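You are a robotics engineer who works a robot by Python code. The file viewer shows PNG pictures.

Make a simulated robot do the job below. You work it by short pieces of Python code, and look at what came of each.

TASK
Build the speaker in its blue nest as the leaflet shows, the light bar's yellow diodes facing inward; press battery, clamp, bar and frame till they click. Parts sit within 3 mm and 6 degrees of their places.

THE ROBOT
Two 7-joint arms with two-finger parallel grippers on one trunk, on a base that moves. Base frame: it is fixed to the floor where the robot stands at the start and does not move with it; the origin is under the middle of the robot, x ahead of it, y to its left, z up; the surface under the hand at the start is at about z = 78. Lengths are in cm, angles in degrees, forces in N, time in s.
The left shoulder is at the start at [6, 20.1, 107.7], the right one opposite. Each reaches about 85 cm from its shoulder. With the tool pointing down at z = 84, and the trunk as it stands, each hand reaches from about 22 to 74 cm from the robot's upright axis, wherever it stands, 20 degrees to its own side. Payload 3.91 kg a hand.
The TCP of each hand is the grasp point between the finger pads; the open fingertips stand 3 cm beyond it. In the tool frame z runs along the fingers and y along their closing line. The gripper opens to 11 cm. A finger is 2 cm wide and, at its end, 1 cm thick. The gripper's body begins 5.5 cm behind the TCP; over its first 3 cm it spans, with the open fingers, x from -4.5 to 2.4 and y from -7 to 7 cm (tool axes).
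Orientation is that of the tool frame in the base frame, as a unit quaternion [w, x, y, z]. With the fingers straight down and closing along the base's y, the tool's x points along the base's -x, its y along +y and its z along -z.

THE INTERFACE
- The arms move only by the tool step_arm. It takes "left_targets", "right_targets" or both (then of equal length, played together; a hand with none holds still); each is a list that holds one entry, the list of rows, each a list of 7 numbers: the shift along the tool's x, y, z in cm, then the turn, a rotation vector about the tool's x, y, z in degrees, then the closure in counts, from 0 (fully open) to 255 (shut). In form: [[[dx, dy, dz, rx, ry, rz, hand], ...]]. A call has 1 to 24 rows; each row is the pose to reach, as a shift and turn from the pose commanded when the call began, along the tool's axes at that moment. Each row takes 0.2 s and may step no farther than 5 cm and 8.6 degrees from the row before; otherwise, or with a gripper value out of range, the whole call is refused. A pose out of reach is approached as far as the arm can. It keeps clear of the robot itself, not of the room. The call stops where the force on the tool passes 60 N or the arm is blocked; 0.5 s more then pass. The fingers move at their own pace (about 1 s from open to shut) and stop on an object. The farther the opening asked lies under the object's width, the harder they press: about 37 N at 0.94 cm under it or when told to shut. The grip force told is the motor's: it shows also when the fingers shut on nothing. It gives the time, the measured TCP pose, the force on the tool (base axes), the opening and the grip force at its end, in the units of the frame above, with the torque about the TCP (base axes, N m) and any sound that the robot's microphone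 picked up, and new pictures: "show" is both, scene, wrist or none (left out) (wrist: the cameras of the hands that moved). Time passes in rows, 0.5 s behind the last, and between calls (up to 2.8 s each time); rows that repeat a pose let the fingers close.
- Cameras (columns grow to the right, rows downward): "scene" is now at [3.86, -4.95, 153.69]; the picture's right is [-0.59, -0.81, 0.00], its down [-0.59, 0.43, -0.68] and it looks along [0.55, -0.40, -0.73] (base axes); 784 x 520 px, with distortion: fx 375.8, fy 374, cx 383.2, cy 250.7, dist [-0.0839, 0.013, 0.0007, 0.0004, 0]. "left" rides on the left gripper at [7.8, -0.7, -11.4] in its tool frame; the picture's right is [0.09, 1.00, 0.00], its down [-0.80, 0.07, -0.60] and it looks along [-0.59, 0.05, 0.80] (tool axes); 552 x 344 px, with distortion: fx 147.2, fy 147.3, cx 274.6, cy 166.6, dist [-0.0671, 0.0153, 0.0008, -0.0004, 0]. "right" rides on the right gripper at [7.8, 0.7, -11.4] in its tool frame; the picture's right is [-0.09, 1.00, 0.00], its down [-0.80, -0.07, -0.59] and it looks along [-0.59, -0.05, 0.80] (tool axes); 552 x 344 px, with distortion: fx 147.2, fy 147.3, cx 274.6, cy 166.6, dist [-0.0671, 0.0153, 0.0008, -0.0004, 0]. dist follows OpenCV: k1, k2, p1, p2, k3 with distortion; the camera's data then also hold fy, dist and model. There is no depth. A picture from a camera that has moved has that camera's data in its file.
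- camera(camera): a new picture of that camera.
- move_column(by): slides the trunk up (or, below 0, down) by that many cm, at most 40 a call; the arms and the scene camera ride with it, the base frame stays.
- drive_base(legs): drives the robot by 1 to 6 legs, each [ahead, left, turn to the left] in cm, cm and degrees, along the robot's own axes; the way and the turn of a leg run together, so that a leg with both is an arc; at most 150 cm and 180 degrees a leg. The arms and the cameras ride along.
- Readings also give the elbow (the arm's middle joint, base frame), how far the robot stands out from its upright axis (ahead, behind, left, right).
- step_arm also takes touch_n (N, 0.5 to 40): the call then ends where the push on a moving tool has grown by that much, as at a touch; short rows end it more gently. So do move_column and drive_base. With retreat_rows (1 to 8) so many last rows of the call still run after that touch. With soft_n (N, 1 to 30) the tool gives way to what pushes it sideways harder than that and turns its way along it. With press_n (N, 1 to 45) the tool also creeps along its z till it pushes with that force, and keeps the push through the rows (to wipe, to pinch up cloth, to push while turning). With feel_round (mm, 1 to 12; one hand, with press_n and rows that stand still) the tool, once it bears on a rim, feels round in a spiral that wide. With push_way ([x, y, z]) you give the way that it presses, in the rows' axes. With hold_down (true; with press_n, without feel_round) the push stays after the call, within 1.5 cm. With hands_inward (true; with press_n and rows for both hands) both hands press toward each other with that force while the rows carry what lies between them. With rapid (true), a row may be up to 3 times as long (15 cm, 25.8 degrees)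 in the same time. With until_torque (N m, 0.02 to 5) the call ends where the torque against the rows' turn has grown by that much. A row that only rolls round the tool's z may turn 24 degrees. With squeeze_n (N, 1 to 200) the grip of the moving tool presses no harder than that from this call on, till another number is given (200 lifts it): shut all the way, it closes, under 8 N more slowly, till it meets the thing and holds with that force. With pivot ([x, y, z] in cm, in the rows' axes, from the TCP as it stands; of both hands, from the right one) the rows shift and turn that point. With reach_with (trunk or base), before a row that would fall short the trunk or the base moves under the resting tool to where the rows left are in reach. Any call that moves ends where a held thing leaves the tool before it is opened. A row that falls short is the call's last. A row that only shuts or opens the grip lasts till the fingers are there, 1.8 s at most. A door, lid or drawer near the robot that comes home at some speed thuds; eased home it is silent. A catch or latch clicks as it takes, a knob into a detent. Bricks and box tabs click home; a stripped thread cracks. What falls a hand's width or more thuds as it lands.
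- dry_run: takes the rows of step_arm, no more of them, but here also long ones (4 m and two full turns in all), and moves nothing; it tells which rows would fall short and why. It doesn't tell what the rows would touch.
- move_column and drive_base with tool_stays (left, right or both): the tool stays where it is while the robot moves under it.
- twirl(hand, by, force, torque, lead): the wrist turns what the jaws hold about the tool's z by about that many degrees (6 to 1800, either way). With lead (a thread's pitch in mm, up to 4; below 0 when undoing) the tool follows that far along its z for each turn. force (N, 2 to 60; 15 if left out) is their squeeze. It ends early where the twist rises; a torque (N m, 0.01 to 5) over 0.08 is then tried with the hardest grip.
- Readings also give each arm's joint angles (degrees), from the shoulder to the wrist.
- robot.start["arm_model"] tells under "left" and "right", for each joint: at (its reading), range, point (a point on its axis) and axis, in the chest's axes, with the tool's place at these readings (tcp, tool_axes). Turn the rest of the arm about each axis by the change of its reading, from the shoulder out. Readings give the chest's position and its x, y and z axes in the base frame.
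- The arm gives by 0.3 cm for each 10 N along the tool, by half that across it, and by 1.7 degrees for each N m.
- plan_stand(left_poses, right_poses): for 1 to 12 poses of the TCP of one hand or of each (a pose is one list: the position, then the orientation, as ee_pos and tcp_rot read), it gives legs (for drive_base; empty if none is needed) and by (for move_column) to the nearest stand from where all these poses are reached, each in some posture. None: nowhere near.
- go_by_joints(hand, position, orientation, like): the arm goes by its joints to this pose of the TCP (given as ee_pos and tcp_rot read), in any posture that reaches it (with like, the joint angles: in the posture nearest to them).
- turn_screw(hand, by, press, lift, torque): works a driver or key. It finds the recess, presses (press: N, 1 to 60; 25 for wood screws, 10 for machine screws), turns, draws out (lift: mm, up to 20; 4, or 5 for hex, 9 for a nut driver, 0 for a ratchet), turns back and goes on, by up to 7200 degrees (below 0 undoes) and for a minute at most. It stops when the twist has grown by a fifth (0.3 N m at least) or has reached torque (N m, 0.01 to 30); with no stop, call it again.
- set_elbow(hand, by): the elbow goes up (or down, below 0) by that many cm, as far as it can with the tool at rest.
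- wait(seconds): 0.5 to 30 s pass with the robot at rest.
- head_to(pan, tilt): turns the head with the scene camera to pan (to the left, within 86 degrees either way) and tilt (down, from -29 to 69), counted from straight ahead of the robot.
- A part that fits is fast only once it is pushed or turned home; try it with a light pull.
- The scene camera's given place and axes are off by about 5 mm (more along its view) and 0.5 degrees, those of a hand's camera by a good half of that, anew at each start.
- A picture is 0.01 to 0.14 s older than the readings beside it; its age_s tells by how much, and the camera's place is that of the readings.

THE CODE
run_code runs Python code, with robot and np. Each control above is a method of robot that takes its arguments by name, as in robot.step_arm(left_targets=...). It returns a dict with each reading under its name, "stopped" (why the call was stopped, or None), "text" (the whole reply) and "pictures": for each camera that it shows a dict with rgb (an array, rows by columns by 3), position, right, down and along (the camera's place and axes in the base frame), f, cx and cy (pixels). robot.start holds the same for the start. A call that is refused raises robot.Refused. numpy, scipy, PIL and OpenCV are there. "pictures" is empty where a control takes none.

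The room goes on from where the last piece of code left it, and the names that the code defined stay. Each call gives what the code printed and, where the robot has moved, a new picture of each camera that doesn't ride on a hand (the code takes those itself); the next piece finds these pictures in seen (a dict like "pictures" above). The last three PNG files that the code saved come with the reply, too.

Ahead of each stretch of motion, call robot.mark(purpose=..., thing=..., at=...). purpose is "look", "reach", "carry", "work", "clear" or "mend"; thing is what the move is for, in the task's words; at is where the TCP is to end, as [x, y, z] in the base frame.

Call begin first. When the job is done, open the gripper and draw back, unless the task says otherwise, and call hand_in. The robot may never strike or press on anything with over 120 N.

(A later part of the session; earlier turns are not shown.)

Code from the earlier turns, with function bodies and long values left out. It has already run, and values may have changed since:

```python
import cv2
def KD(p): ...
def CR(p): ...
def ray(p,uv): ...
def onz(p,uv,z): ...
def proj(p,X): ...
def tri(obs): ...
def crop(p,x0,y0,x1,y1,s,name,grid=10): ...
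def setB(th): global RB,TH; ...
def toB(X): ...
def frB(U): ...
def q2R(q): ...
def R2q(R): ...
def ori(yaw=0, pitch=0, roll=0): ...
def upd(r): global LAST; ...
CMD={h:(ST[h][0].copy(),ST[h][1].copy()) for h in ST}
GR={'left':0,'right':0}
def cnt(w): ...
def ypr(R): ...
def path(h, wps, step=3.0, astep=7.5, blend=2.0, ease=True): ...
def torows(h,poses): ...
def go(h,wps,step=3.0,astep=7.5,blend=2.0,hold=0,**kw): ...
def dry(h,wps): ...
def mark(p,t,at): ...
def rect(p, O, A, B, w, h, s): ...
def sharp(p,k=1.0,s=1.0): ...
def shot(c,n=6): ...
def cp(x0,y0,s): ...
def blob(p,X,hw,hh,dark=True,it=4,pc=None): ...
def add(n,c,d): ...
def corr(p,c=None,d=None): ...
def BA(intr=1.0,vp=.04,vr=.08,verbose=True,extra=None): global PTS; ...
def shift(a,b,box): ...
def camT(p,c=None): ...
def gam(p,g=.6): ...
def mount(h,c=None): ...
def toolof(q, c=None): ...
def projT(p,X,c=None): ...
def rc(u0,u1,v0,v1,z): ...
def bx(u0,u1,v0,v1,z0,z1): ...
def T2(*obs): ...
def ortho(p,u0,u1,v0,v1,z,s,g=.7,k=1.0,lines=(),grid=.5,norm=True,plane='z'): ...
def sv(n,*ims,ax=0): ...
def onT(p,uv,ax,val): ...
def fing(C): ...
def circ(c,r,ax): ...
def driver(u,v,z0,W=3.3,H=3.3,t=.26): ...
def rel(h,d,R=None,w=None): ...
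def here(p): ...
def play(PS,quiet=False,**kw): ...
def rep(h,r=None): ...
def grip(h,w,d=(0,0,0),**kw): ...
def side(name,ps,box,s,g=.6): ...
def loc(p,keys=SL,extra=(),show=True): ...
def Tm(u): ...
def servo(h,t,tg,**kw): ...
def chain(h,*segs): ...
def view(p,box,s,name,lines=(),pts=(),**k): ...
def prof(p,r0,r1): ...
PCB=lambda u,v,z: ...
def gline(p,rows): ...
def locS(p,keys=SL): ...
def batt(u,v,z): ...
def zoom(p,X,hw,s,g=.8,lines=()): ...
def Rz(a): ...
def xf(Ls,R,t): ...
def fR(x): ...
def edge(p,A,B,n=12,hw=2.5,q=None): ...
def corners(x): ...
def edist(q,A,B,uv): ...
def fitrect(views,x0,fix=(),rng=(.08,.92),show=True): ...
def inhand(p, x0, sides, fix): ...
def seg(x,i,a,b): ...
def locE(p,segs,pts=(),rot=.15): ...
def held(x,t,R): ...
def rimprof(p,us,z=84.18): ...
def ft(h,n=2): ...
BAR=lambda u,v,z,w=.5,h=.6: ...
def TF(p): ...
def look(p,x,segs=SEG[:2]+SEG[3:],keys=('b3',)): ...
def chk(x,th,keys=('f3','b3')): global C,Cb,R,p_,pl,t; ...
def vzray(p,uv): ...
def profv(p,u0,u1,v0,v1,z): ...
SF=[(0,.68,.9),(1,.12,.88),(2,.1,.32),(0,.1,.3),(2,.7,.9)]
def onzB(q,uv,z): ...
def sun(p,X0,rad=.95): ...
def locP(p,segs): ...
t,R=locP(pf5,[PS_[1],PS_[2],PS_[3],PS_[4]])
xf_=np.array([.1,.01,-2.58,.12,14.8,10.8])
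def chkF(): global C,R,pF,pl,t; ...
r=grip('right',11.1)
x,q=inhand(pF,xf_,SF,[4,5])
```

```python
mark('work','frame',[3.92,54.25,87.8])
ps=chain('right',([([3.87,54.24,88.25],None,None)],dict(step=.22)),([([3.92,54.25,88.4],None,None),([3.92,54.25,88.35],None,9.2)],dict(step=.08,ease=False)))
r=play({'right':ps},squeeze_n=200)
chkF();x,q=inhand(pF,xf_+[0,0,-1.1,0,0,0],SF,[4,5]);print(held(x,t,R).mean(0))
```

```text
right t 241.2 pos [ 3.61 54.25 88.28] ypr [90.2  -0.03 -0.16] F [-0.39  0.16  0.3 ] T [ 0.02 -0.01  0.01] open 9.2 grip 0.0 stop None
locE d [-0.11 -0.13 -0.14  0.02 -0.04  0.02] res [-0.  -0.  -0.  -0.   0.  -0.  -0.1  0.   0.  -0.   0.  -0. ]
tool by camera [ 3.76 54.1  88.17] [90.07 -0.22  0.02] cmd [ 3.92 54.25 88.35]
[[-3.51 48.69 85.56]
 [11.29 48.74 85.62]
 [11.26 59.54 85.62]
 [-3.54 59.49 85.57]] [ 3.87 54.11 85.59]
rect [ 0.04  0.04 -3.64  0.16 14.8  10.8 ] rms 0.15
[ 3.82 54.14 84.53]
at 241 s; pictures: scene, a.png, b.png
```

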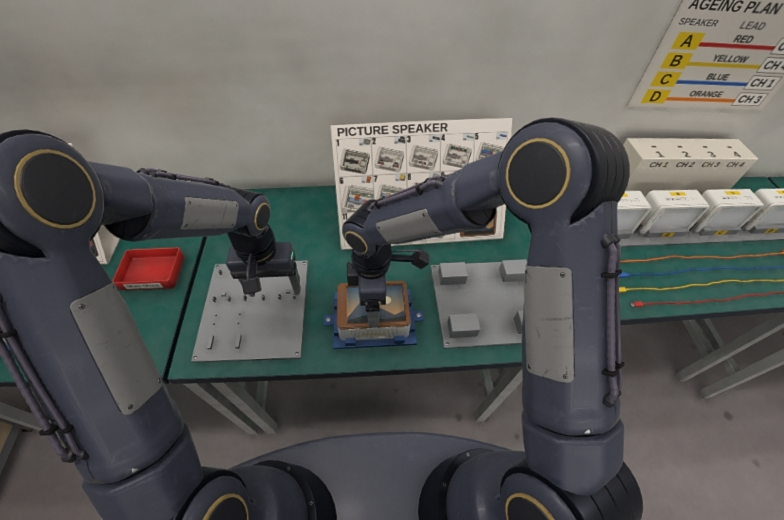

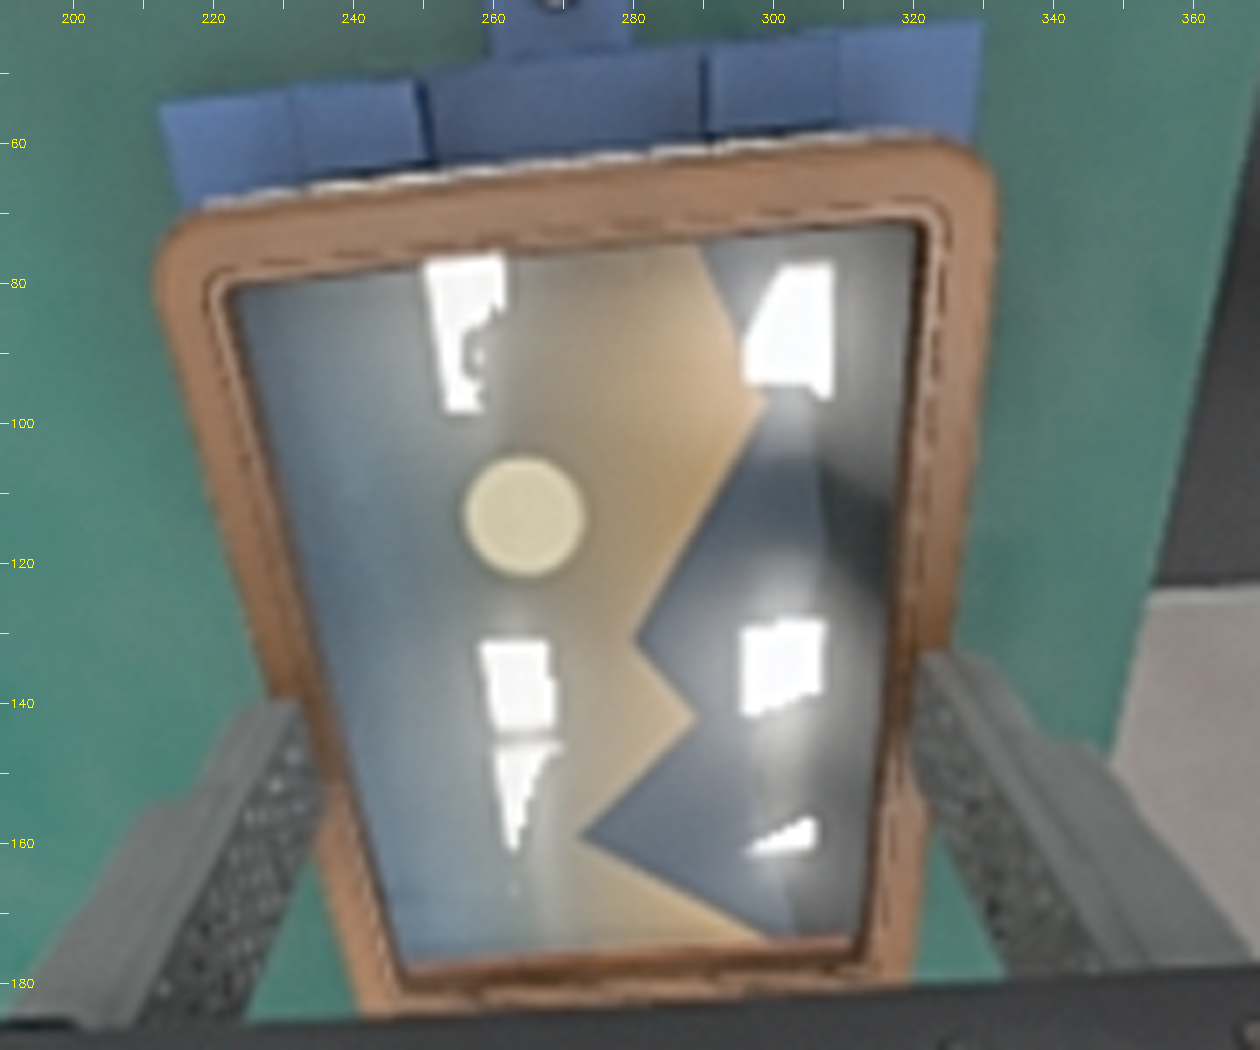

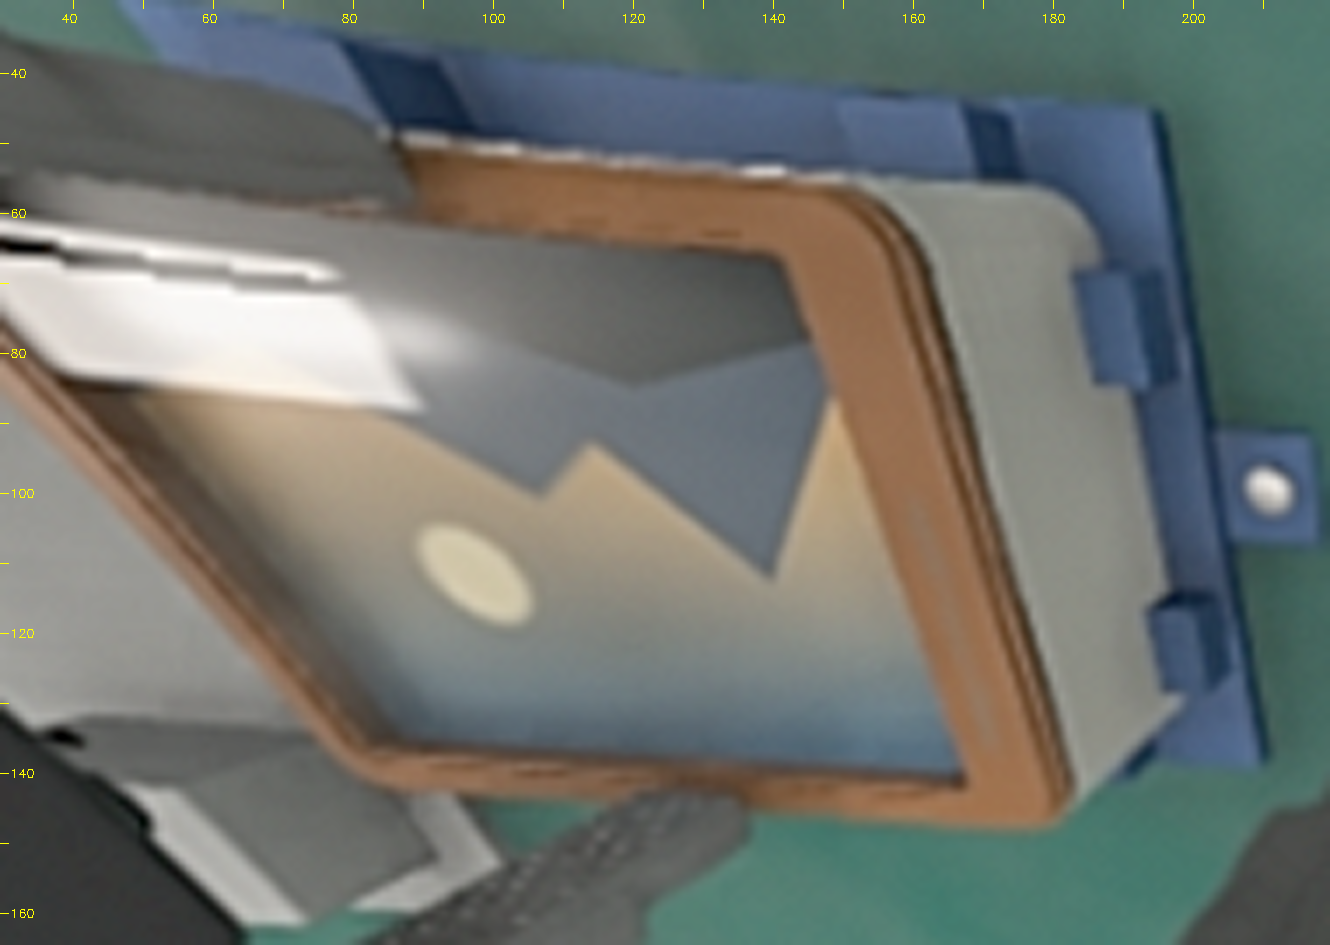

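```python
r=go('right',[([3.92,54.25,86.1],None,None)],step=.12,touch_n=38)
print([l for l in r['text'].split('\n') if 'heard' in l or 'sound' in l]);print(CMD['right'][0])
chkF();x,q=inhand(pF,xf_+[0,0,-.6,0,0,0],SF,[4,5]);print(held(x,t,R).mean(0))
```

```text
right t 245.0 pos [ 3.65 54.21 87.85] ypr [90.2 -0.   0. ] F [0.76 1.52 3.9 ] T [-0.05  0.03 -0.02] open 9.18 grip 0.0 stop stopped in row 16 (right hand): the force on the tool changed by as much as was asked; the commanded pose now lies on the row's line, as far along as the tool got
   >> heard: snap
['heard: snap']
[ 3.92 54.25 87.85]
locE d [ 0.02 -0.19 -0.05  0.02 -0.    0.02] res [-0.  -0.  -0.1 -0.1  0.1 -0.  -0.   0.   0.1 -0.   0.1 -0. ]
tool by camera [ 3.79 54.18 87.83] [90.05 -0.27  0.12] cmd [ 3.92 54.25 87.85]
[[-3.48 48.77 85.2 ]
 [11.32 48.82 85.27]
 [11.29 59.62 85.3 ]
 [-3.51 59.57 85.22]] [ 3.9  54.19 85.25]
rect [ 0.02 -0.03 -3.41  0.2  14.8  10.8 ] rms 0.19
[ 3.83 54.15 84.41]
at 245 s; pictures: scene, a.png, b.png
```

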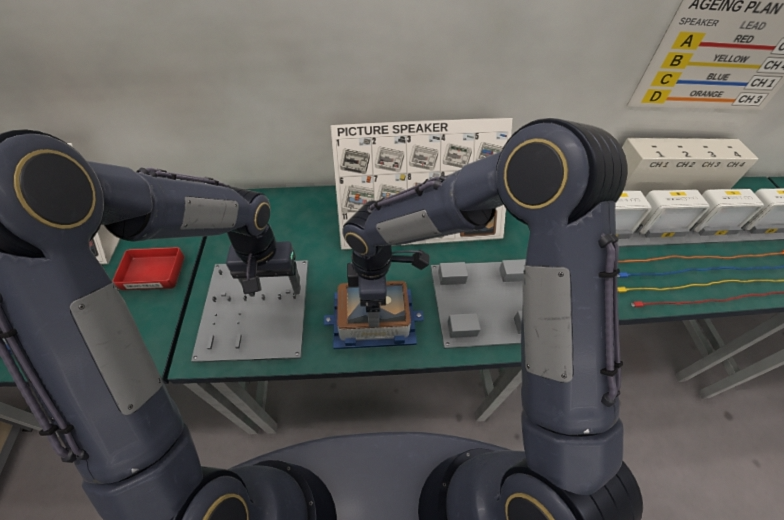

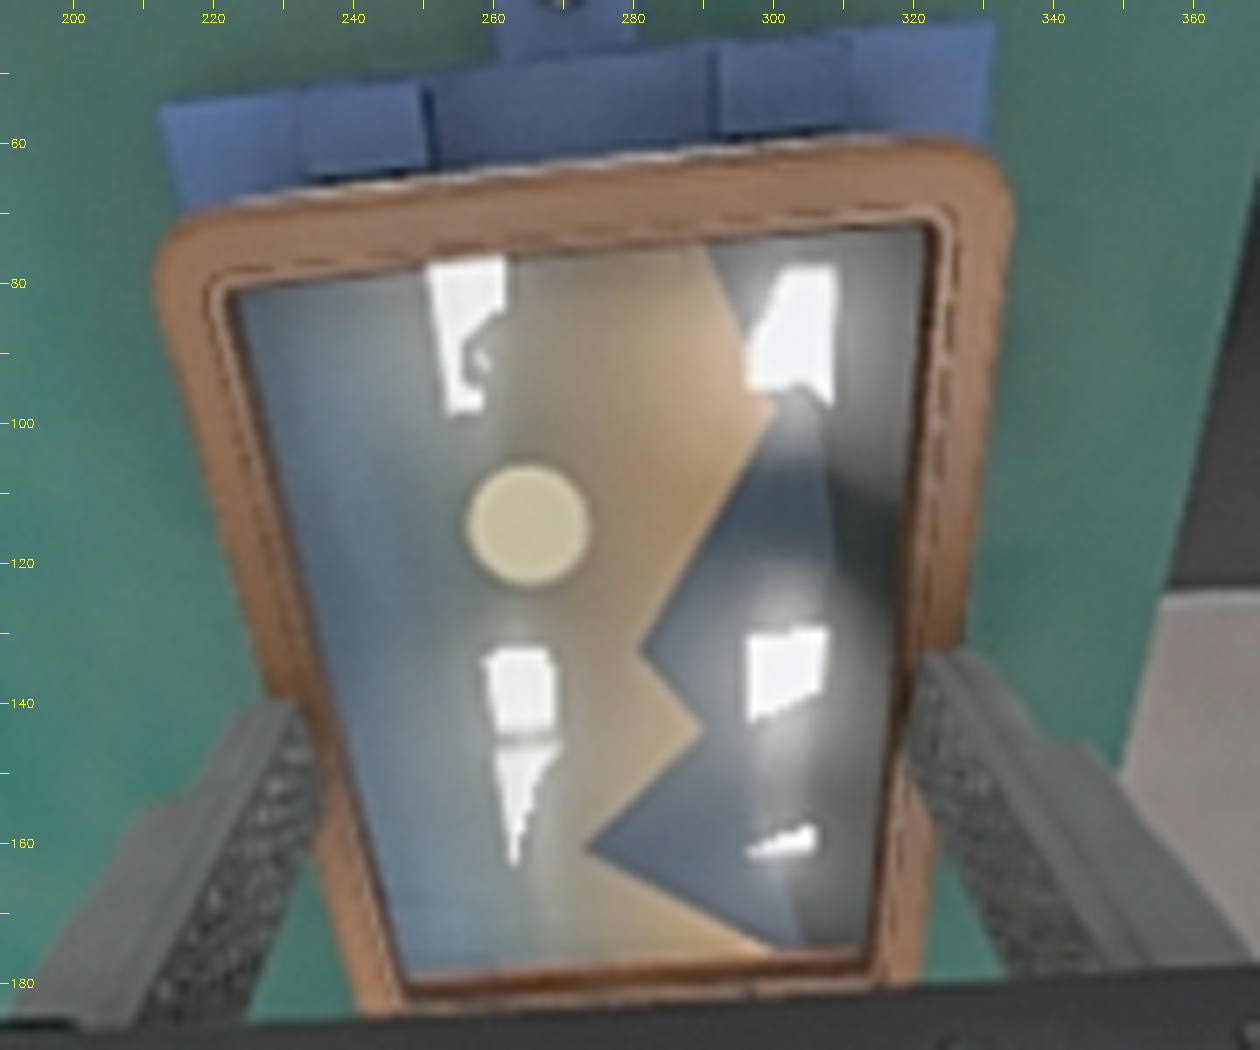

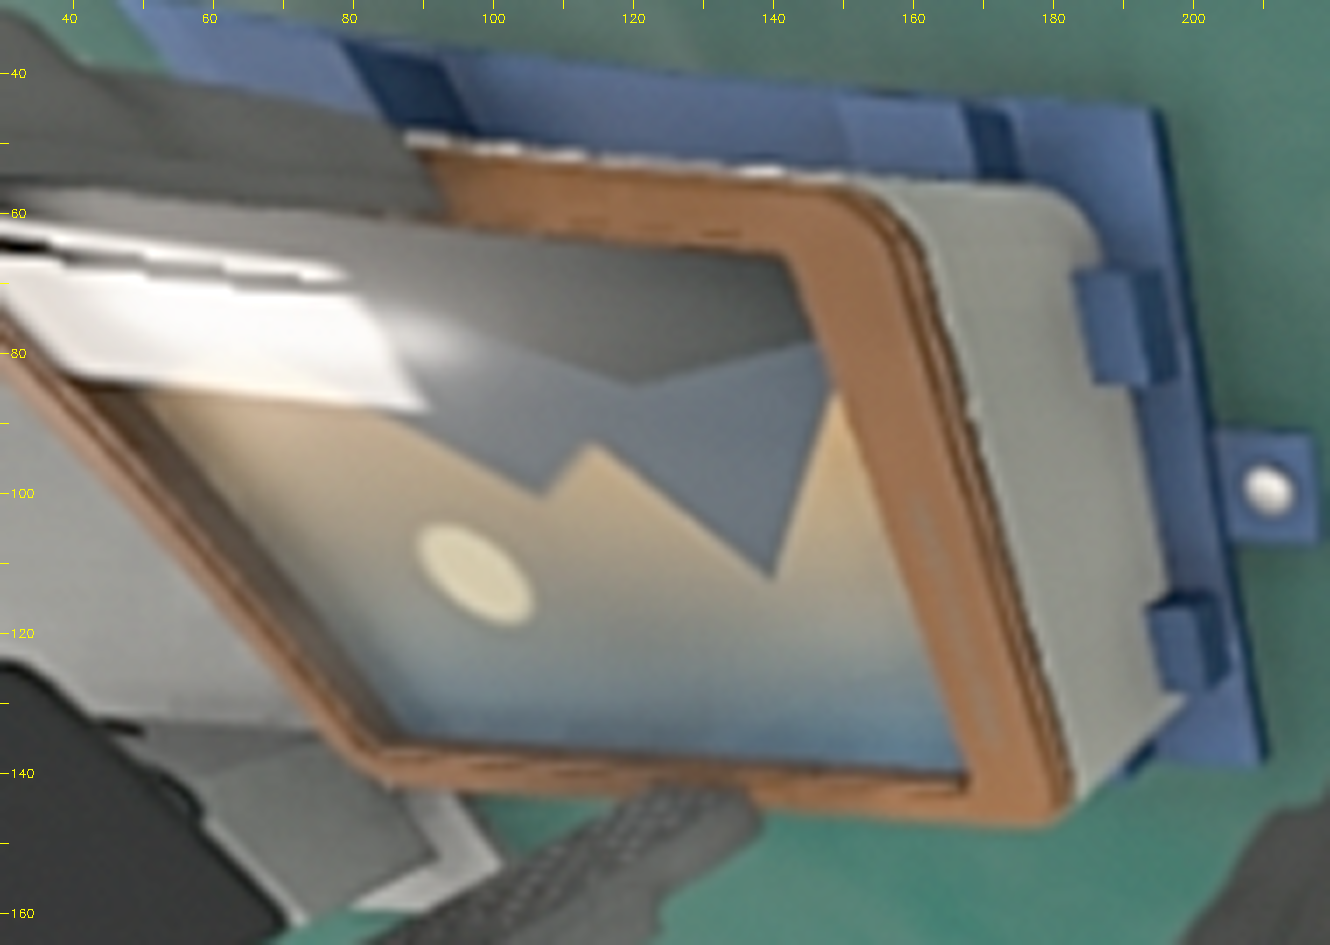

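```python
mark('clear','frame',[20,44,101])
psR=chain('right',([([3.92,54.25,89.0],None,None)],dict(step=.6,ease=False)),([([4.3,54.0,95],None,11.1),([20,44,101],None,None)],dict(step=3,blend=4)))
psL=[(CMD['left'][0],CMD['left'][1],GR['left'])]*2+chain('left',([([-19,46,101],None,11.1)],dict(step=1.8)))
r=play({'right':psR,'left':psL})
s=shot('scene',6);view(s,(320,265,430,355),10,'c.png')
view(s,(410,195,510,250),10,'b.png')
pl=shot('left',4);pr=shot('right',4)
sv('a.png',cv2.resize(pl['rgb'],None,fx=2,fy=2),cv2.resize(pr['rgb'],None,fx=2,fy=2))
```

```text
right t 247.9 pos [ 19.78  43.83 101.01] ypr [90.2   0.25  0.03] F [ 0.21 -0.24  0.5 ] T [0.05 0.01 0.  ] open 10.96 grip 0.1 stop None
left t 247.9 pos [-19.06  46.28 100.88] ypr [ 0.02 -0.24  0.52] F [ 0.18  0.08 -0.6 ] T [-0.01 -0.01  0.01] open 10.81 grip 0.0 stop None
at 248 s; pictures: scene, c.png, b.png, a.png
```

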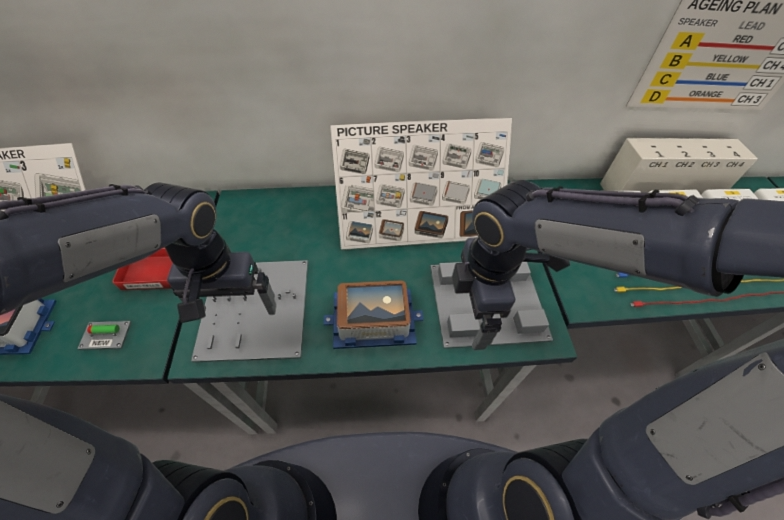

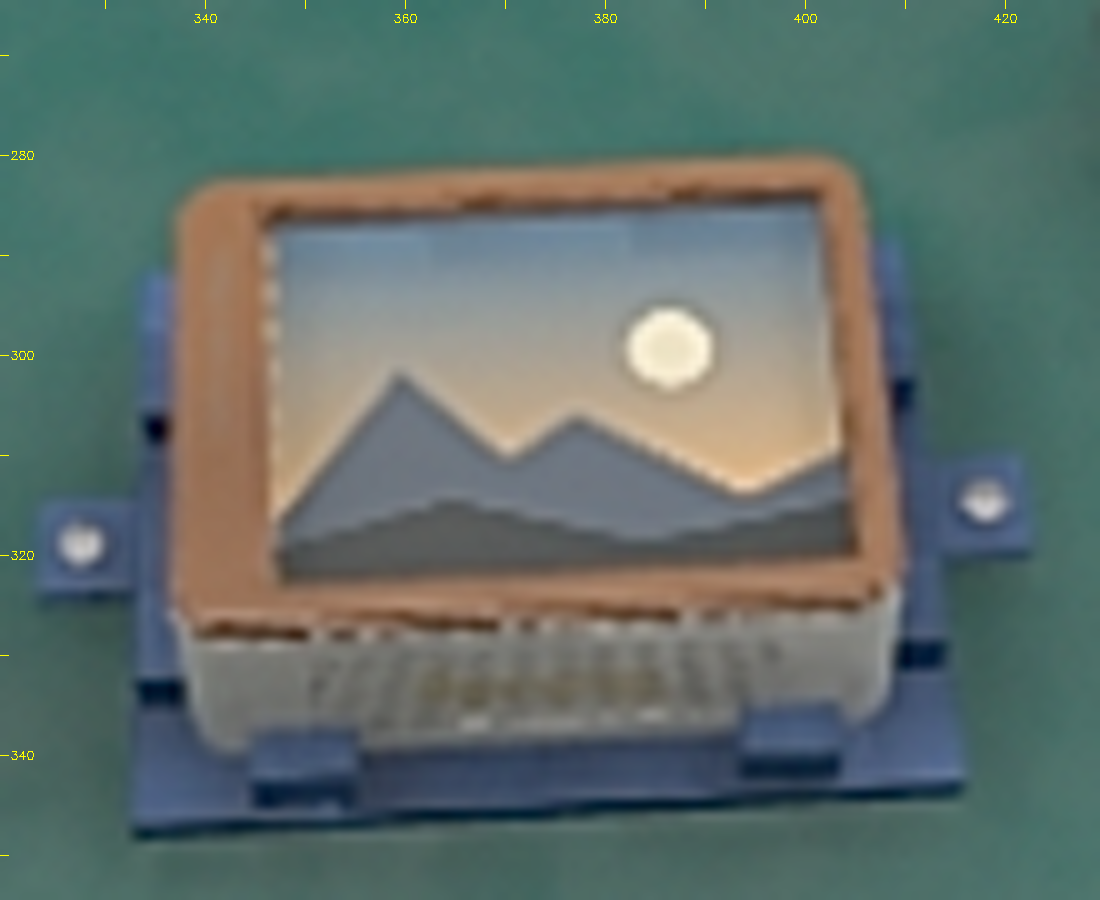

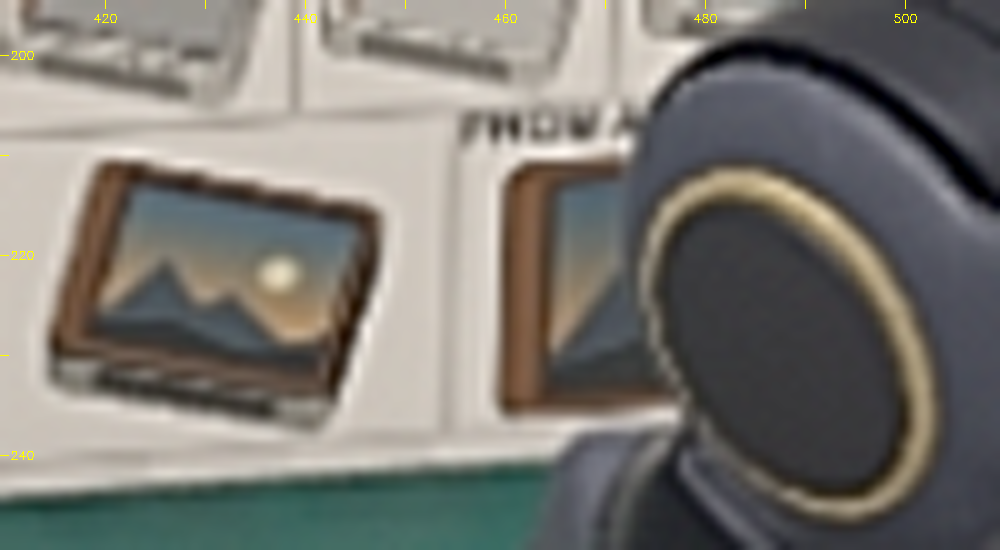

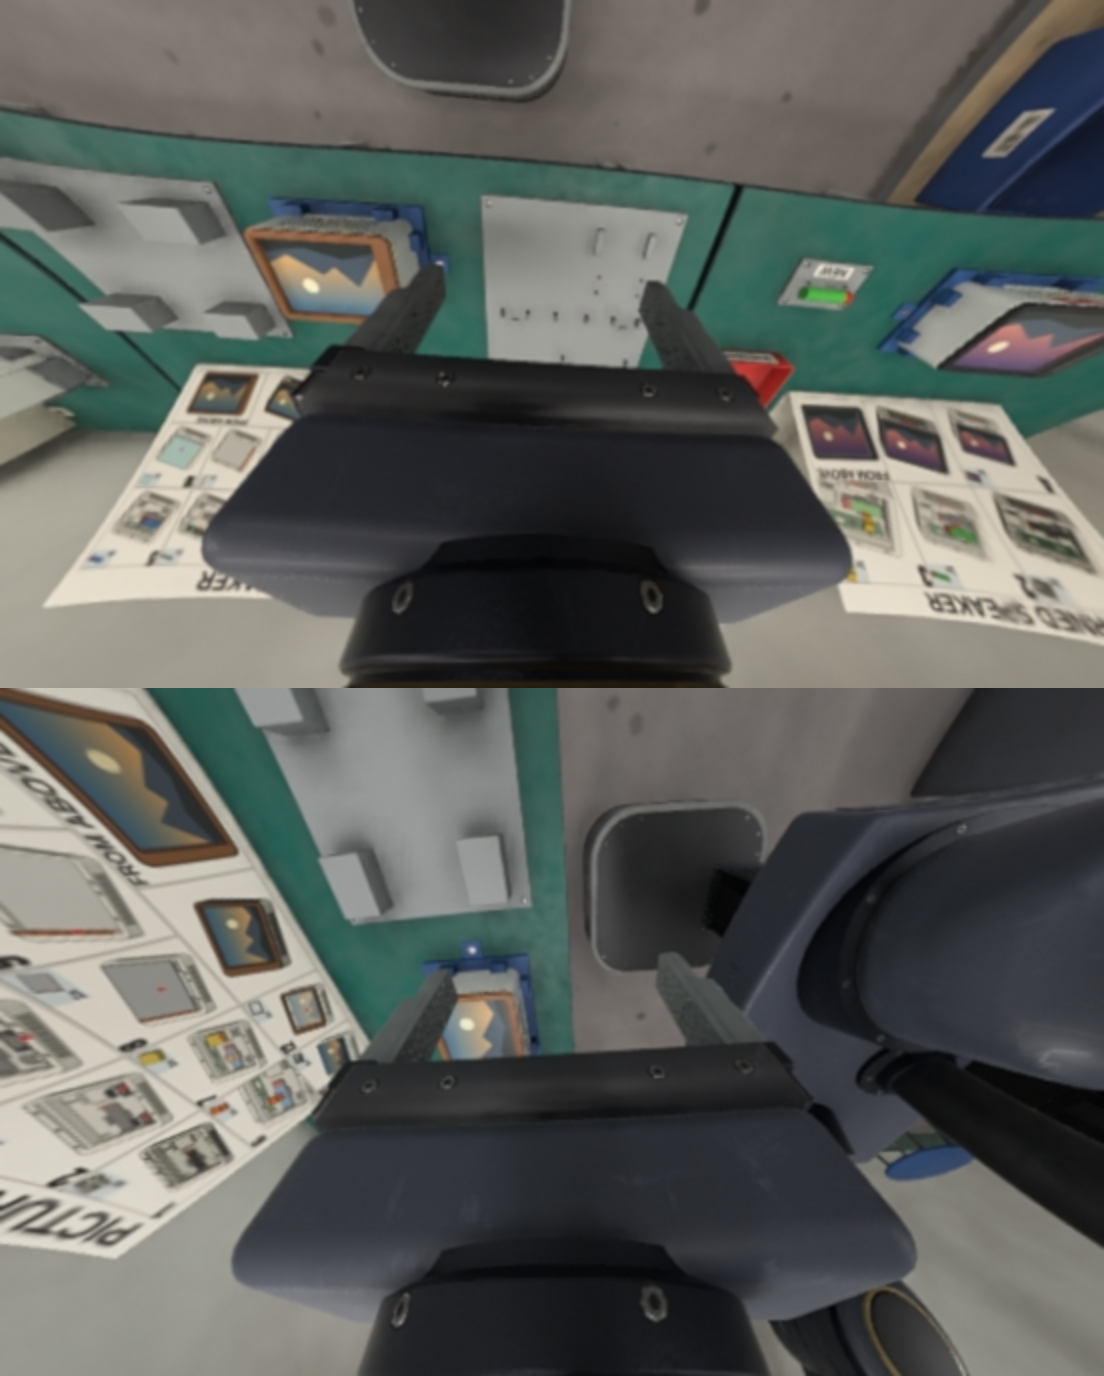

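Request:
hand_in()

```text
Handed in.
```

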